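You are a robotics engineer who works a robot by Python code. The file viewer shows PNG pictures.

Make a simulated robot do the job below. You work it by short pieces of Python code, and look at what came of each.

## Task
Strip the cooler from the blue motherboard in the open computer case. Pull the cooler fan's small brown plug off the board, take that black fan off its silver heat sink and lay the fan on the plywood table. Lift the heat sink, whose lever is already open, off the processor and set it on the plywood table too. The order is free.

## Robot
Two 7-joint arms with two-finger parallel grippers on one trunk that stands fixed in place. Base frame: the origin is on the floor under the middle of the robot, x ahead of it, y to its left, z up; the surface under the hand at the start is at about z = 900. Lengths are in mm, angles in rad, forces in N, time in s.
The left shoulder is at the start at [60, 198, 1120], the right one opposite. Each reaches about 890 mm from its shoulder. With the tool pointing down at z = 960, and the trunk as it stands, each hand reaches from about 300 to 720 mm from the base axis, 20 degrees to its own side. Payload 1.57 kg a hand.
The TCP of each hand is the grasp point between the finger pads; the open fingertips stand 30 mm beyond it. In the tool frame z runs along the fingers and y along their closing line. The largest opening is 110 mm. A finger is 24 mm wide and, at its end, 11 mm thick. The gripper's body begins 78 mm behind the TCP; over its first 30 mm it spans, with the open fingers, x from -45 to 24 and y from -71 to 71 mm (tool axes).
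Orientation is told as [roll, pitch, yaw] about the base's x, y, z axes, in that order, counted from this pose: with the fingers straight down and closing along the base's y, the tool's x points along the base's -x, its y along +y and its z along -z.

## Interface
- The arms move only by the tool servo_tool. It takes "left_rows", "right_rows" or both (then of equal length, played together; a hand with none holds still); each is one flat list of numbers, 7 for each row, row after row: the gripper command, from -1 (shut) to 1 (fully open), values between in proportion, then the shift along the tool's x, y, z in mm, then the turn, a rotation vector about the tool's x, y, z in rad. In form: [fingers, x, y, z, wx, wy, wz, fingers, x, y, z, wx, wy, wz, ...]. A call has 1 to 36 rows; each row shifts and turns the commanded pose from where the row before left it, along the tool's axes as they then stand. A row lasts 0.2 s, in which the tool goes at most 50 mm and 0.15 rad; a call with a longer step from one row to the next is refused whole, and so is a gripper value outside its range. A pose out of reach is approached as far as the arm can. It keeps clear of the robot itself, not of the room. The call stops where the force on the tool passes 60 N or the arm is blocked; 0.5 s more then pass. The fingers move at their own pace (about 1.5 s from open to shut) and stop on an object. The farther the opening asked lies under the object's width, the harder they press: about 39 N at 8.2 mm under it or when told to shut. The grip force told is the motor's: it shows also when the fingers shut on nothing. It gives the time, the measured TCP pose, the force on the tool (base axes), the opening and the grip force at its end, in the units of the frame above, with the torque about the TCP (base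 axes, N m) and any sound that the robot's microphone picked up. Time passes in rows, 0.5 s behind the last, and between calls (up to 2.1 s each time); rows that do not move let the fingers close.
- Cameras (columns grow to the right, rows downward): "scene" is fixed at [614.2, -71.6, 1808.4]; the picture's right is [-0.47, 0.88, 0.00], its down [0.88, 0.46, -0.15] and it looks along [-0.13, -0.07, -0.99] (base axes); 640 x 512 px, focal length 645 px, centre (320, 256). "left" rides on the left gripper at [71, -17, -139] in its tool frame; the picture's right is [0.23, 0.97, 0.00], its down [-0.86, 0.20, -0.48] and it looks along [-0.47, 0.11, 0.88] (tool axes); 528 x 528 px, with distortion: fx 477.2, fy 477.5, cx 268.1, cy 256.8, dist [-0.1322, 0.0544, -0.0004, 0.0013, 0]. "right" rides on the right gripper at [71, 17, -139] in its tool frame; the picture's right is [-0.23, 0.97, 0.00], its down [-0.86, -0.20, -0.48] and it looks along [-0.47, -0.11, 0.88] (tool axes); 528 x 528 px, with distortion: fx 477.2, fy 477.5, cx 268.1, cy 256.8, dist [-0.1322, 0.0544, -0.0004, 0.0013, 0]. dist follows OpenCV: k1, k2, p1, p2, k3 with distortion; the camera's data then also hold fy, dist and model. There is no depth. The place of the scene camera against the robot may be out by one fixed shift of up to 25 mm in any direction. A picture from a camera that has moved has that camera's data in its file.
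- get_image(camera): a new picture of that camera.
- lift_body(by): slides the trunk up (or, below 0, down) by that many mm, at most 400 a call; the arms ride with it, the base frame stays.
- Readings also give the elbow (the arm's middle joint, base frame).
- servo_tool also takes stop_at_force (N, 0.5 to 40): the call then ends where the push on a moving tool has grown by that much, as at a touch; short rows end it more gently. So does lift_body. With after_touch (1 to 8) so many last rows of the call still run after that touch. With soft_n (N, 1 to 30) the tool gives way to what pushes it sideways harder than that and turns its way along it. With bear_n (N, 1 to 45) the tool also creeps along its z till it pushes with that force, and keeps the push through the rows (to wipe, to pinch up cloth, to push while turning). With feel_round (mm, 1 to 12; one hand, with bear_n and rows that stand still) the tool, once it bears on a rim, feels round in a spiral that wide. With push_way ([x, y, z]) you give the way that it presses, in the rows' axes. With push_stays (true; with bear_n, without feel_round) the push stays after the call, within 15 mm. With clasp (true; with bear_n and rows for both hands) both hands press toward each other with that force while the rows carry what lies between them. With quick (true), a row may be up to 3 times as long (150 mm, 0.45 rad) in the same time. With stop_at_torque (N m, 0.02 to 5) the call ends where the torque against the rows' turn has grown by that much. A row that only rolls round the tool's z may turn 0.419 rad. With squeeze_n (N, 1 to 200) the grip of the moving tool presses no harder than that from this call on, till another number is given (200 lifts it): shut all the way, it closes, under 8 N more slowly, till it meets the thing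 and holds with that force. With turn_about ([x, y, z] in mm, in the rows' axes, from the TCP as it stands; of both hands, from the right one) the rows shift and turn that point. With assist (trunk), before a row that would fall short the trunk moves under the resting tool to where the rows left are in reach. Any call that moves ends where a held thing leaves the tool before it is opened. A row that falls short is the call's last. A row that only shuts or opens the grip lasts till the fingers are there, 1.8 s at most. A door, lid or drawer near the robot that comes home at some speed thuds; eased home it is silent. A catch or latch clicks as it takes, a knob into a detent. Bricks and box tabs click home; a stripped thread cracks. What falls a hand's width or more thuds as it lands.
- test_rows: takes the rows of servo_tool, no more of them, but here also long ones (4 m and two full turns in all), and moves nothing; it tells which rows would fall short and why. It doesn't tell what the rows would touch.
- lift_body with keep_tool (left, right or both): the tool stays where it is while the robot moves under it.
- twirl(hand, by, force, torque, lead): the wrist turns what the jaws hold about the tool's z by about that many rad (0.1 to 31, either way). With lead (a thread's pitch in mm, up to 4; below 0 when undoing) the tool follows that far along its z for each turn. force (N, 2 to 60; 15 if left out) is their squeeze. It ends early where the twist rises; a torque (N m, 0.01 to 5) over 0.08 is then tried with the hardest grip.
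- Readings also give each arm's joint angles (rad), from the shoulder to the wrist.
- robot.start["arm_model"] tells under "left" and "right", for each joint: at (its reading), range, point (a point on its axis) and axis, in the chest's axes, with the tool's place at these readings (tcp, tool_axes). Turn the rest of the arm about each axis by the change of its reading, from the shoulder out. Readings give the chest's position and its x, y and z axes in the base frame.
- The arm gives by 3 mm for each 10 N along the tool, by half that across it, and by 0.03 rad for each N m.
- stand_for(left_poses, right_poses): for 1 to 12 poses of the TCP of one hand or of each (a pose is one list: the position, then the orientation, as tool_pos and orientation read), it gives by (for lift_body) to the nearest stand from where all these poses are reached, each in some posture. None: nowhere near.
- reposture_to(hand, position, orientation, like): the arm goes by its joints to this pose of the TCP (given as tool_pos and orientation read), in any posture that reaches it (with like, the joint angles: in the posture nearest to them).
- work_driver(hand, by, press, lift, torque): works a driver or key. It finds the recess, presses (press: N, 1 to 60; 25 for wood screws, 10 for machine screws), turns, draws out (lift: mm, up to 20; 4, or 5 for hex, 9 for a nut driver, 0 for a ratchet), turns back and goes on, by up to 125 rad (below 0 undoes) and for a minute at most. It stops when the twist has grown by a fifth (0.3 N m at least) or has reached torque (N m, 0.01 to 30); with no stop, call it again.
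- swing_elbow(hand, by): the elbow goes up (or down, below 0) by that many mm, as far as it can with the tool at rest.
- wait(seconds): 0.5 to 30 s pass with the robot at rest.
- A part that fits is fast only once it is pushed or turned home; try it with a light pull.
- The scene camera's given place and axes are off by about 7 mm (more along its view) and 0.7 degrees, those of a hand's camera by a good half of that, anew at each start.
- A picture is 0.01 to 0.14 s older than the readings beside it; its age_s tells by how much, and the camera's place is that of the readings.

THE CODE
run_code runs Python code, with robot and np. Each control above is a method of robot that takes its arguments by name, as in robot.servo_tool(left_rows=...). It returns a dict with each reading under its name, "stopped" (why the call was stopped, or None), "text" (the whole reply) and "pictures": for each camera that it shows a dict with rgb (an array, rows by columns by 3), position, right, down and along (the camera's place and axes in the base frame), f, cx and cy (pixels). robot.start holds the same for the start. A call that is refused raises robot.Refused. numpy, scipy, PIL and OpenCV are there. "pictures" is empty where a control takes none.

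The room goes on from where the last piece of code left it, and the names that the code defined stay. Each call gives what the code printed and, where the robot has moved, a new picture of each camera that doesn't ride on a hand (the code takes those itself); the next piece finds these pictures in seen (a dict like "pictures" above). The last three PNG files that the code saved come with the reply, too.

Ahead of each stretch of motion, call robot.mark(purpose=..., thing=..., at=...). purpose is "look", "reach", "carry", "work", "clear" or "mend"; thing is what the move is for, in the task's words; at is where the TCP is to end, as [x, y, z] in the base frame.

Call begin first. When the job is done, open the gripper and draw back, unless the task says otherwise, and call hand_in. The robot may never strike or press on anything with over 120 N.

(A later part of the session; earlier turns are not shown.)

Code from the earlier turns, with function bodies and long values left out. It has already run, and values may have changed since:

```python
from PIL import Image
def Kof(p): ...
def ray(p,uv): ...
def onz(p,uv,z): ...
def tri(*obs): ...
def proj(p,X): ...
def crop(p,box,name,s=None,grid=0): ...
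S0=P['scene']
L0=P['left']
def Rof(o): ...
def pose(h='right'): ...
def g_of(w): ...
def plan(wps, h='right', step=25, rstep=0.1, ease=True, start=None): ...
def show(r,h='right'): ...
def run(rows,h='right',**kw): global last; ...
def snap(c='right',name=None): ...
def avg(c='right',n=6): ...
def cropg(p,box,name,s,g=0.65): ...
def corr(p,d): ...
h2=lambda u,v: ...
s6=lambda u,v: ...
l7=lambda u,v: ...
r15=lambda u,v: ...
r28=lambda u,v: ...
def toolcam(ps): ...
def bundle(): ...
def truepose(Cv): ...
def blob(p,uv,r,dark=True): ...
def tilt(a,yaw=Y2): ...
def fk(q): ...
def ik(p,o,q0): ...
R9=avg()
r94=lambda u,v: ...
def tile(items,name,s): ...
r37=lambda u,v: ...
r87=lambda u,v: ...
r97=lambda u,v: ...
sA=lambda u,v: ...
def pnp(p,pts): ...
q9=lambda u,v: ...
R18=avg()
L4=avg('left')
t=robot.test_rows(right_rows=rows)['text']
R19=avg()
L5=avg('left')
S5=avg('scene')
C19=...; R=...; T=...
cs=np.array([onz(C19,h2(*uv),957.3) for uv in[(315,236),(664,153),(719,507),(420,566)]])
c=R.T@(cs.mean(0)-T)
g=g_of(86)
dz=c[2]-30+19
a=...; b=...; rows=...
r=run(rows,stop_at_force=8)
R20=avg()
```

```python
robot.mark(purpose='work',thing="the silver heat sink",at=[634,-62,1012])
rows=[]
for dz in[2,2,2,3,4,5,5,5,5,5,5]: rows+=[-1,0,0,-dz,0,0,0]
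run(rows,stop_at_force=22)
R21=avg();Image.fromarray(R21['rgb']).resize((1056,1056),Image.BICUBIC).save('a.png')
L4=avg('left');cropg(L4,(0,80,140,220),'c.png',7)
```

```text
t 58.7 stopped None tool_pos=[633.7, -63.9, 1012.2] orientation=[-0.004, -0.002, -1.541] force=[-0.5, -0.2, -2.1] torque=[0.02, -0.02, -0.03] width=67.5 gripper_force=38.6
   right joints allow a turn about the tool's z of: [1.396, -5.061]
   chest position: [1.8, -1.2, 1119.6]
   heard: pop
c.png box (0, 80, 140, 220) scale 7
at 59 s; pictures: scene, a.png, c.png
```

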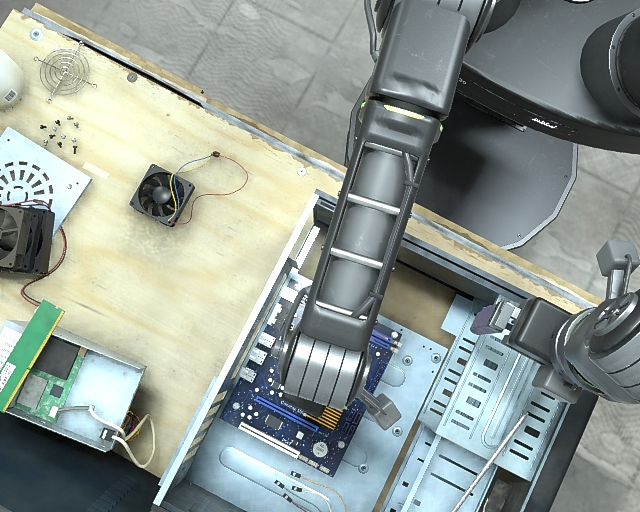

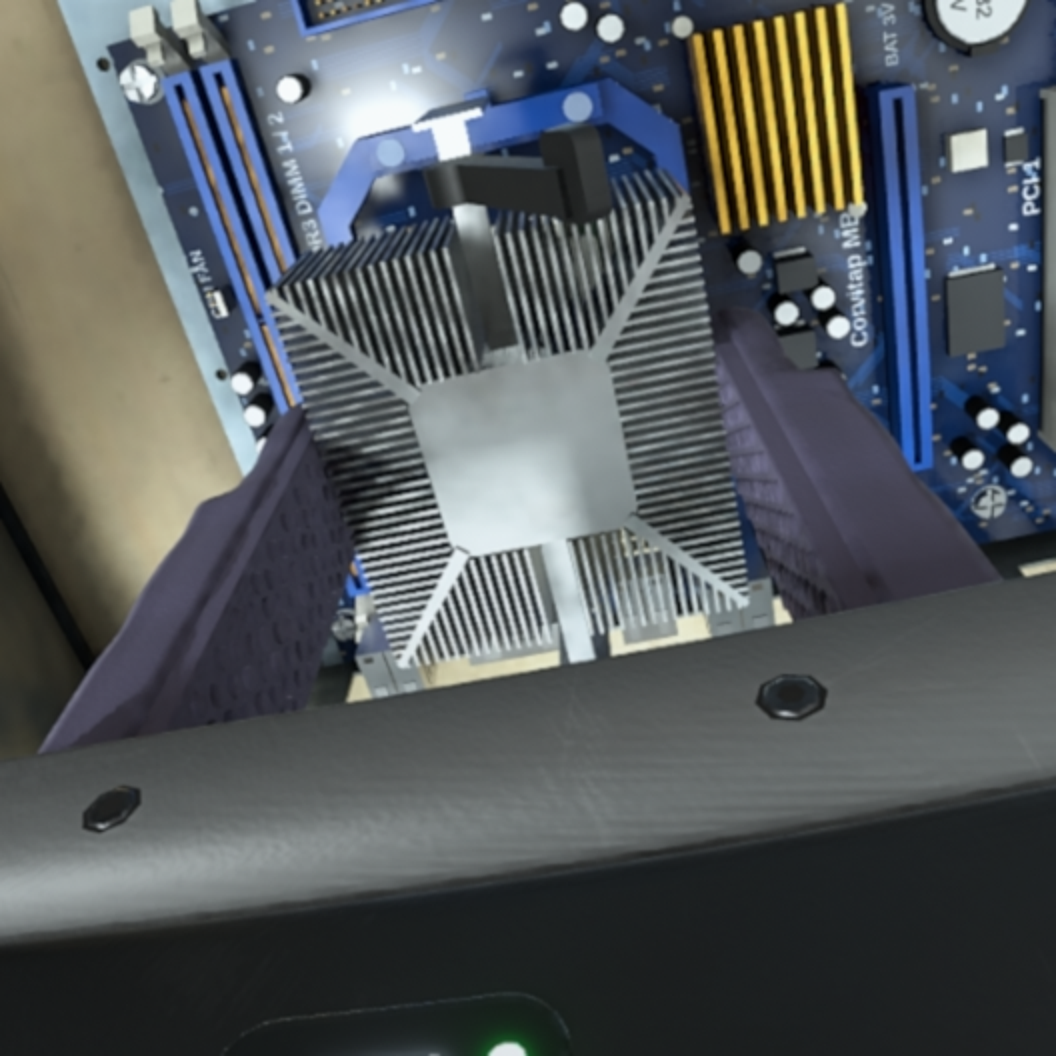

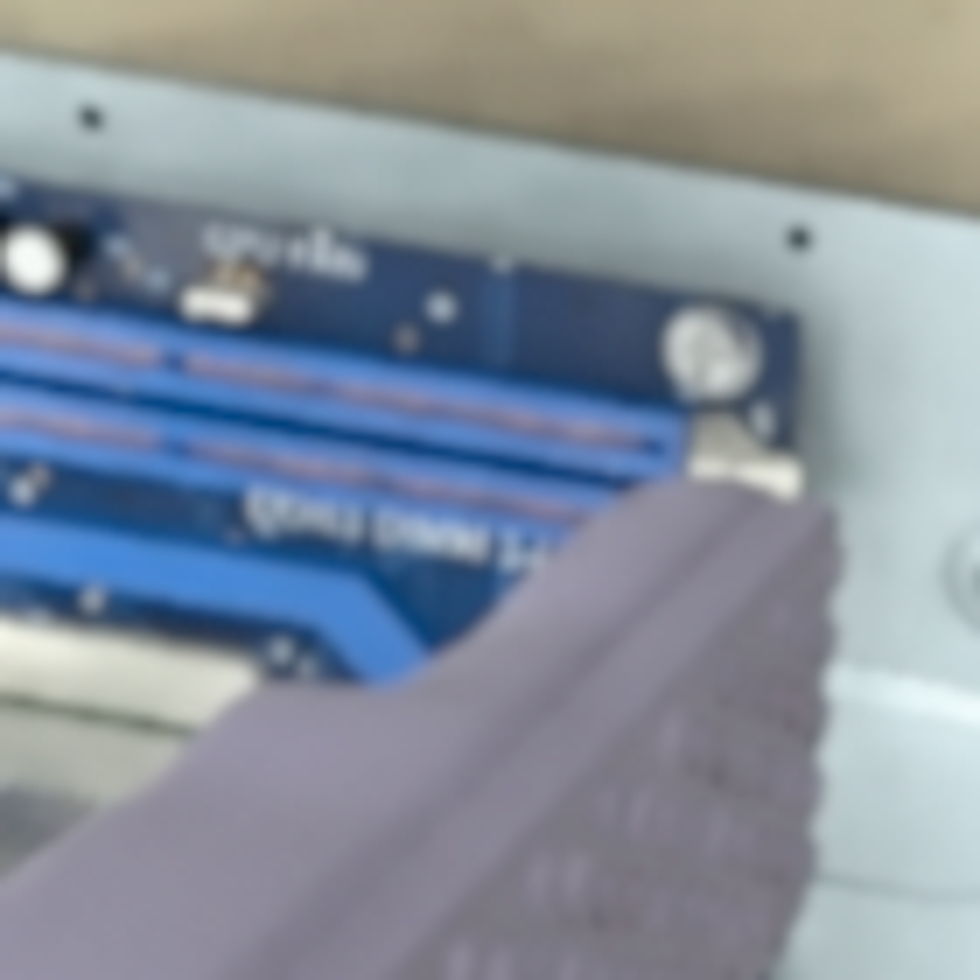

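```python
path=[((618,-64,1060),tilt(.07),0),((590,-70,1145),tilt(.22),0),((585,-105,1160),tilt(.24),0),((590,-255,1160),tilt(.24),0),((605,-297,1120),tilt(.19),0),((638,-297,1010),tilt(0),0),((638,-297,962),tilt(0),0)]
rows=plan(path,step=24)
t=robot.test_rows(right_rows=rows)['text'];print(t,len(rows)//7)
if 'every row' in t:
    robot.mark(purpose='carry',thing="the silver heat sink",at=[638,-297,944])
    run(rows)
    R22=avg();Image.fromarray(R22['rgb']).resize((1056,1056),Image.BICUBIC).save('a.png')
    S6=avg('scene');crop(S6,(240,280,440,440),'b.png',6)
```

```text
every row is in reach 28
t 64.7 stopped None tool_pos=[636.7, -297.3, 959.9] orientation=[0.011, 0.006, -1.547] force=[0.0, 0.6, -1.6] torque=[0.0, 0.03, 0.02] width=67.5 gripper_force=38.6
   right joints allow a turn about the tool's z of: [1.92, -4.712]
   chest position: [2.0, -1.0, 1119.8]
b.png box (240, 280, 440, 440) scale 6
at 65 s; pictures: scene, a.png, b.png
```

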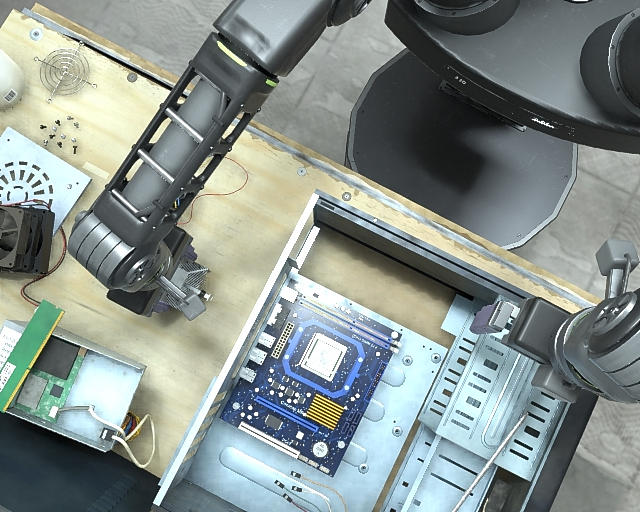

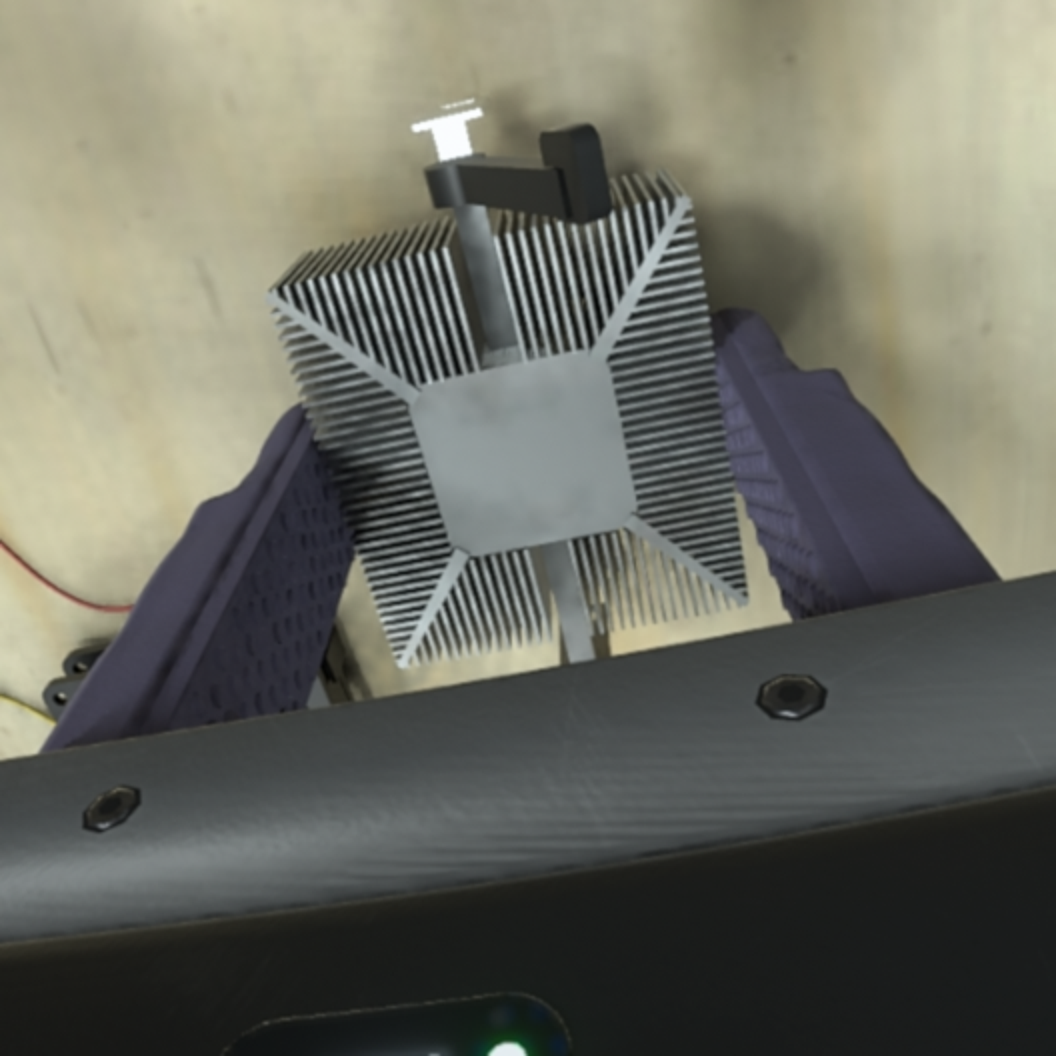

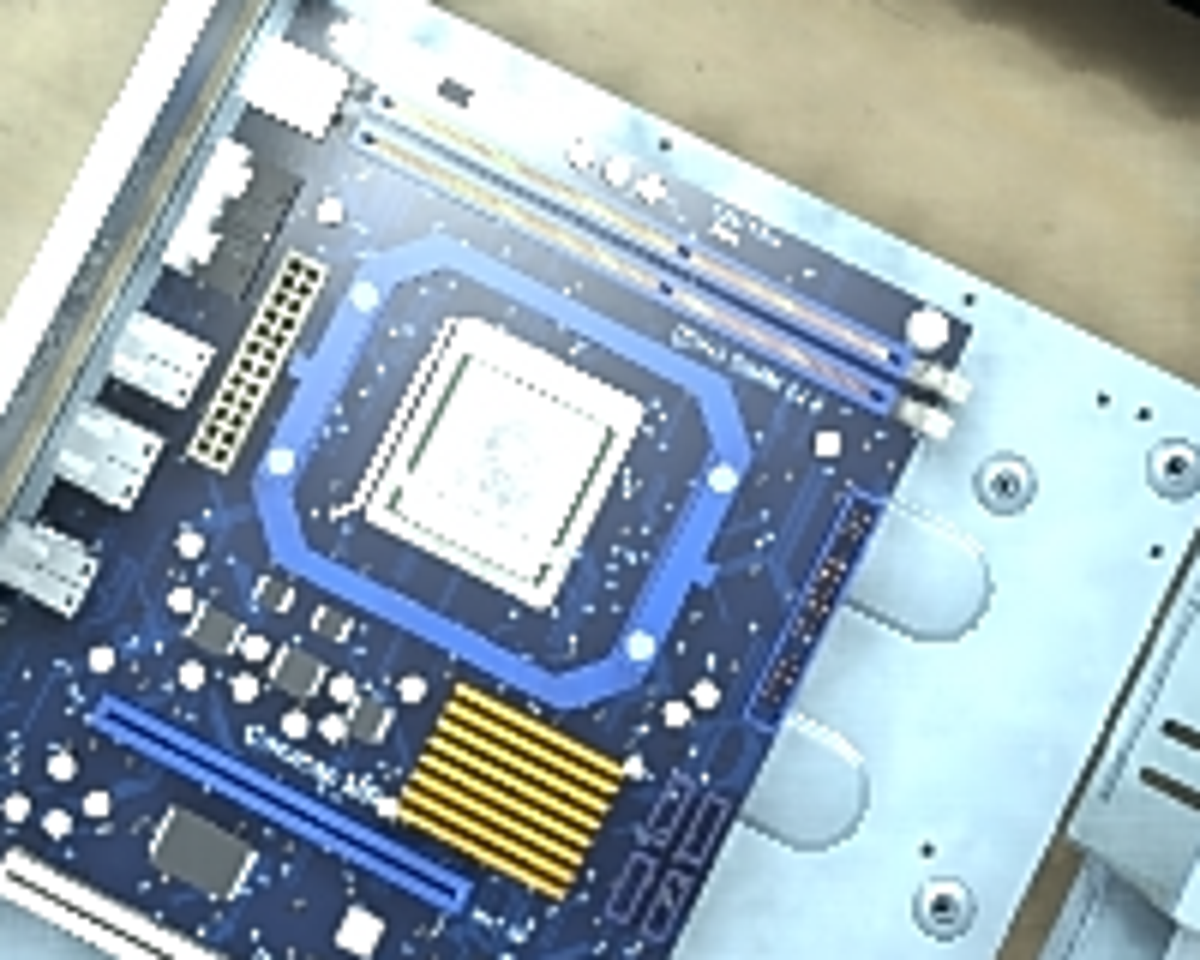

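```python
rows=plan([((637,-297,951),(-0.002,-0.002,-1.545),0)],step=4.6,ease=False)+[-1,0,0,2,0,0,0]*8
run(rows,stop_at_force=4)
```

```text
t 66.8 stopped stopped in row 8 (right hand): the force on the tool changed by as much as was asked; the commanded pose now lies on the row's line, as far along as the tool got tool_pos=[637.3, -296.6, 944.7] orientation=[-0.006, -0.002, -1.541] force=[0.9, -0.2, 0.7] torque=[0.1, -0.05, -0.02] width=67.5 gripper_force=38.3
   right joints allow a turn about the tool's z of: [1.92, -4.712]
   chest position: [1.9, -1.0, 1119.7]
   stopped in row 8 (right hand): the force on the tool changed by as much as was asked; the commanded pose now lies on the row's line, as far along as the tool got
at 67 s; pictures: scene
```

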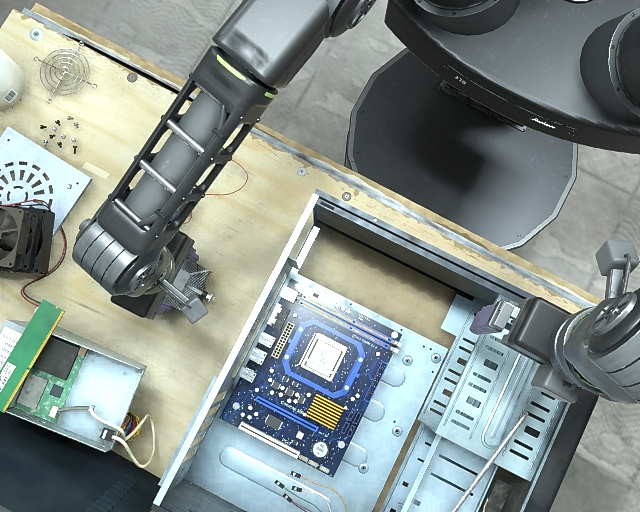

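```python
rows=[g_of(94),0,0,0,0,0,0]+plan([((635,-297,1005),tilt(0),94),((520,-280,1115),tilt(0.03),110)],step=25)
t=robot.test_rows(right_rows=rows)['text'];print(t)
if 'every row' in t:
    robot.mark(purpose='clear',thing="the silver heat sink",at=[520,-280,1115])
    run(rows)
    R23=avg();Image.fromarray(R23['rgb']).resize((1056,1056),Image.BICUBIC).save('a.png')
    S7=avg('scene');Image.fromarray(S7['rgb']).resize((1280,1024),Image.BICUBIC).save('b.png')
    tile([(R9,(160,255,230,325)),(R19,(155,278,225,348))],'c.png',8)
```

```text
every row is in reach
t 71.1 stopped None tool_pos=[522.0, -278.1, 1116.2] orientation=[0.026, -0.004, -1.547] force=[-1.0, 0.8, 0.1] torque=[-0.02, 0.01, 0.0] width=110.1 gripper_force=0.0
   right joints allow a turn about the tool's z of: [1.92, -4.538]
   chest position: [2.7, -0.3, 1120.2]
at 71 s; pictures: scene, a.png, b.png, c.png
```

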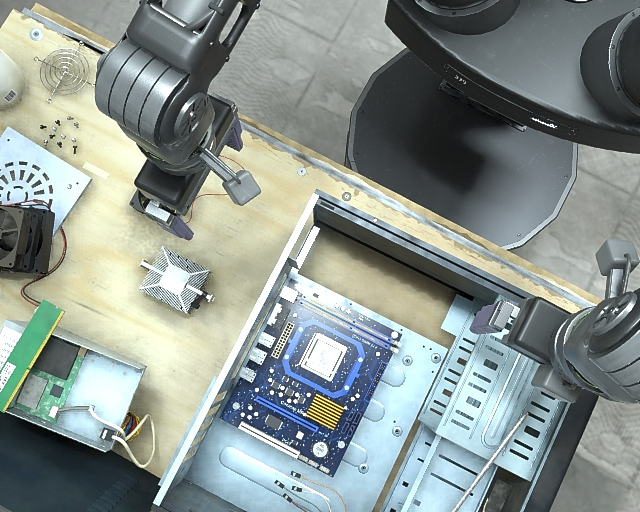

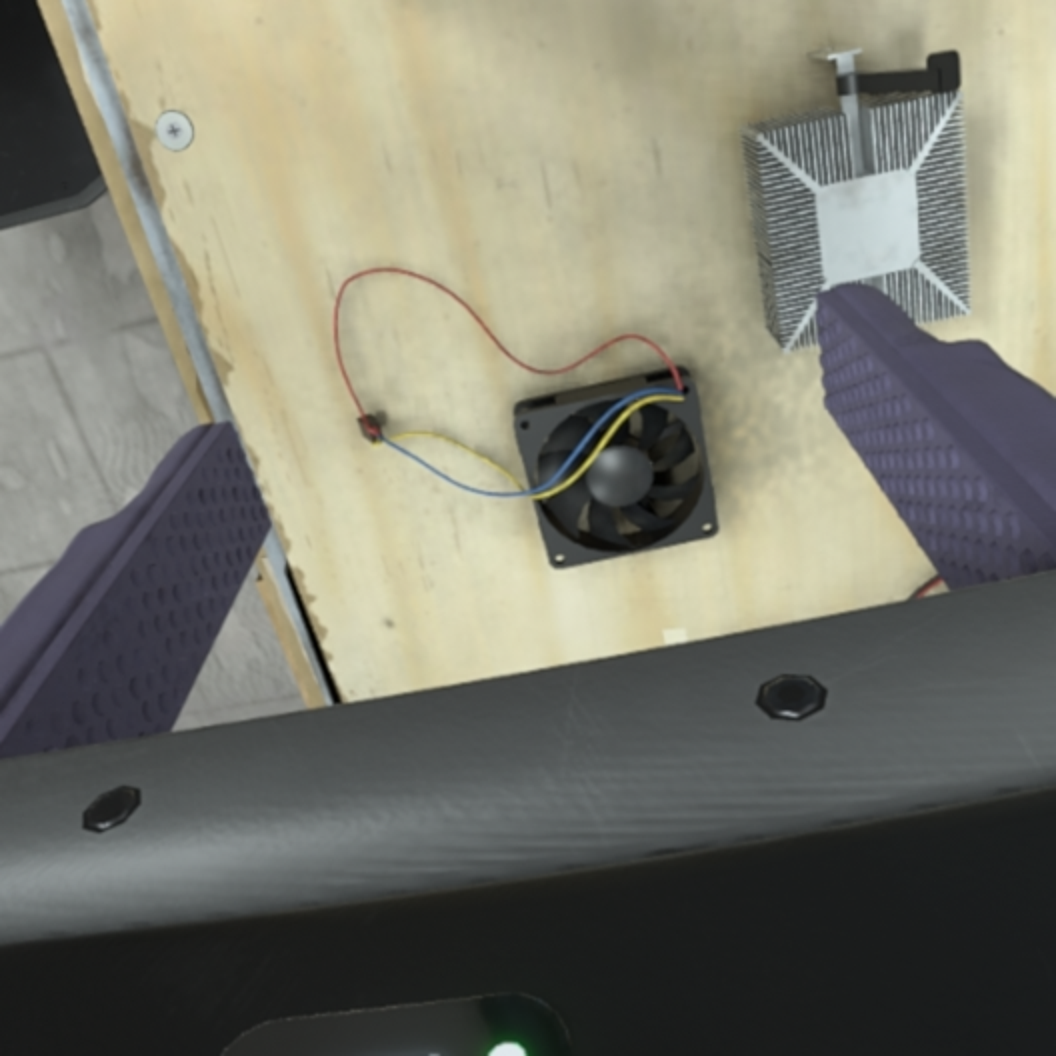

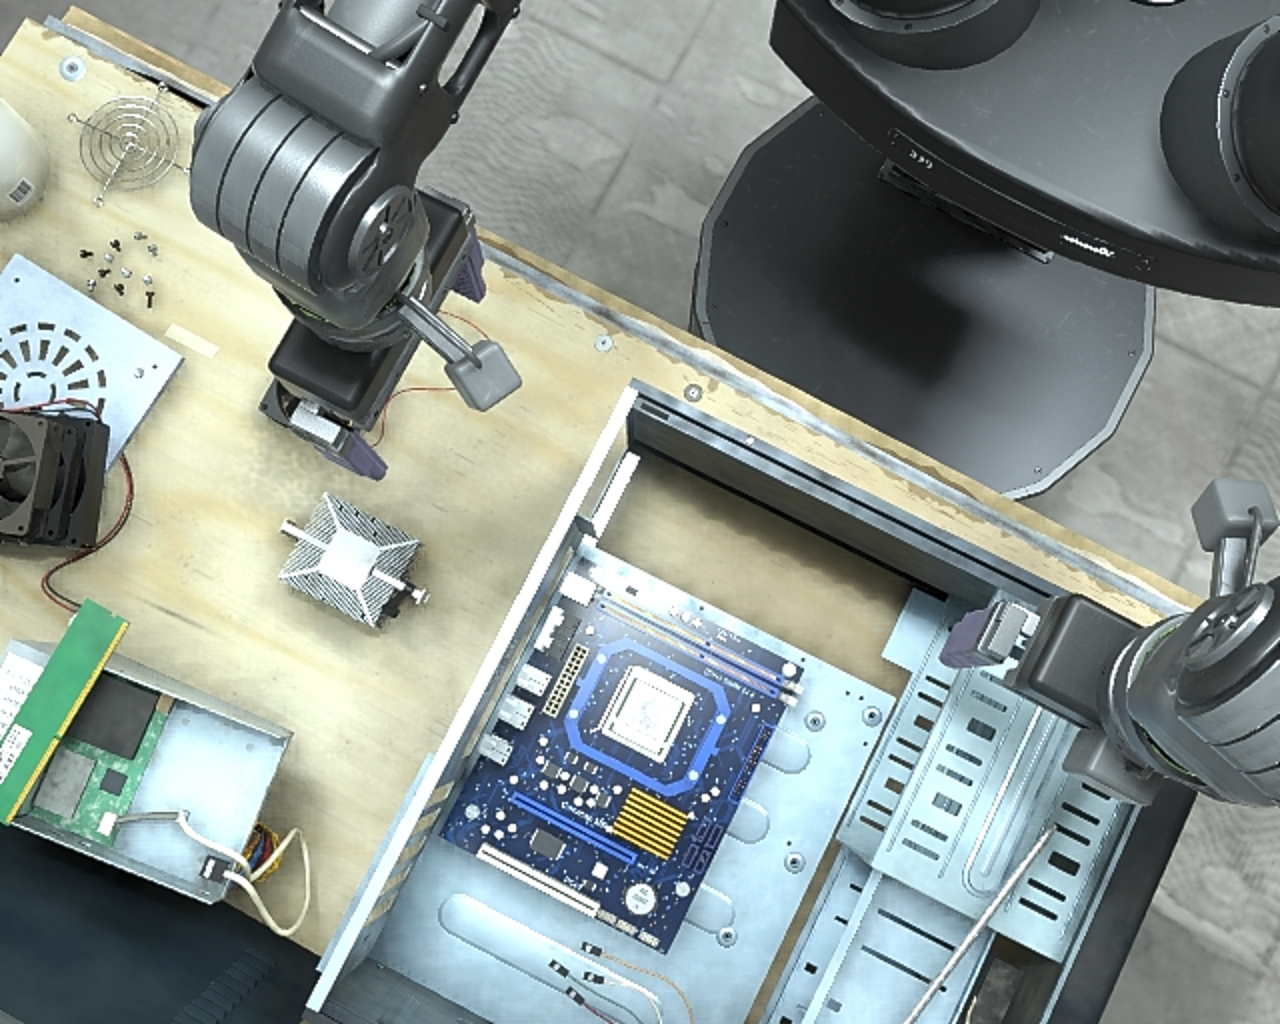

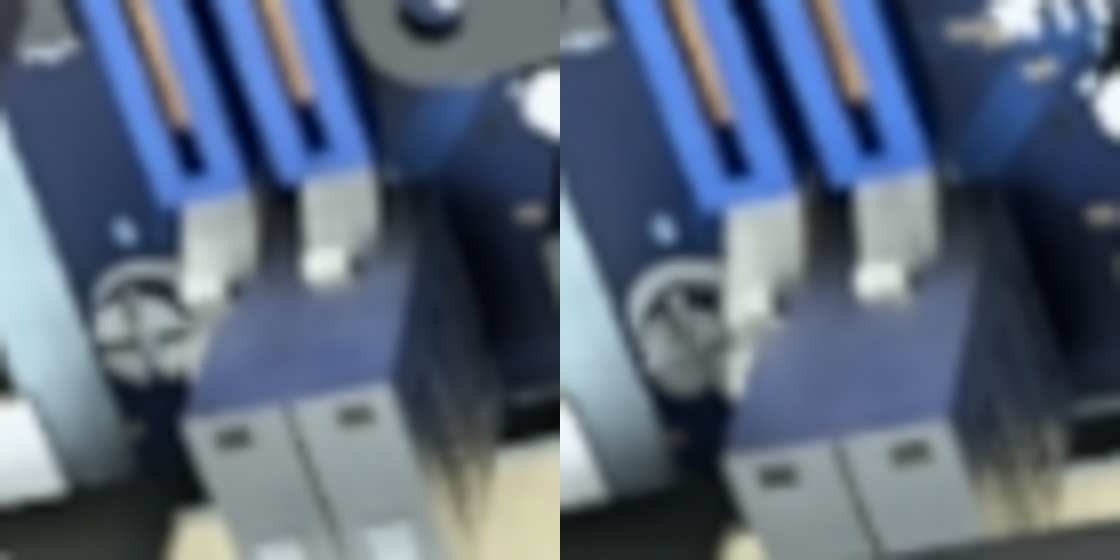

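Request:
hand_in()

```text
Handed in.
```

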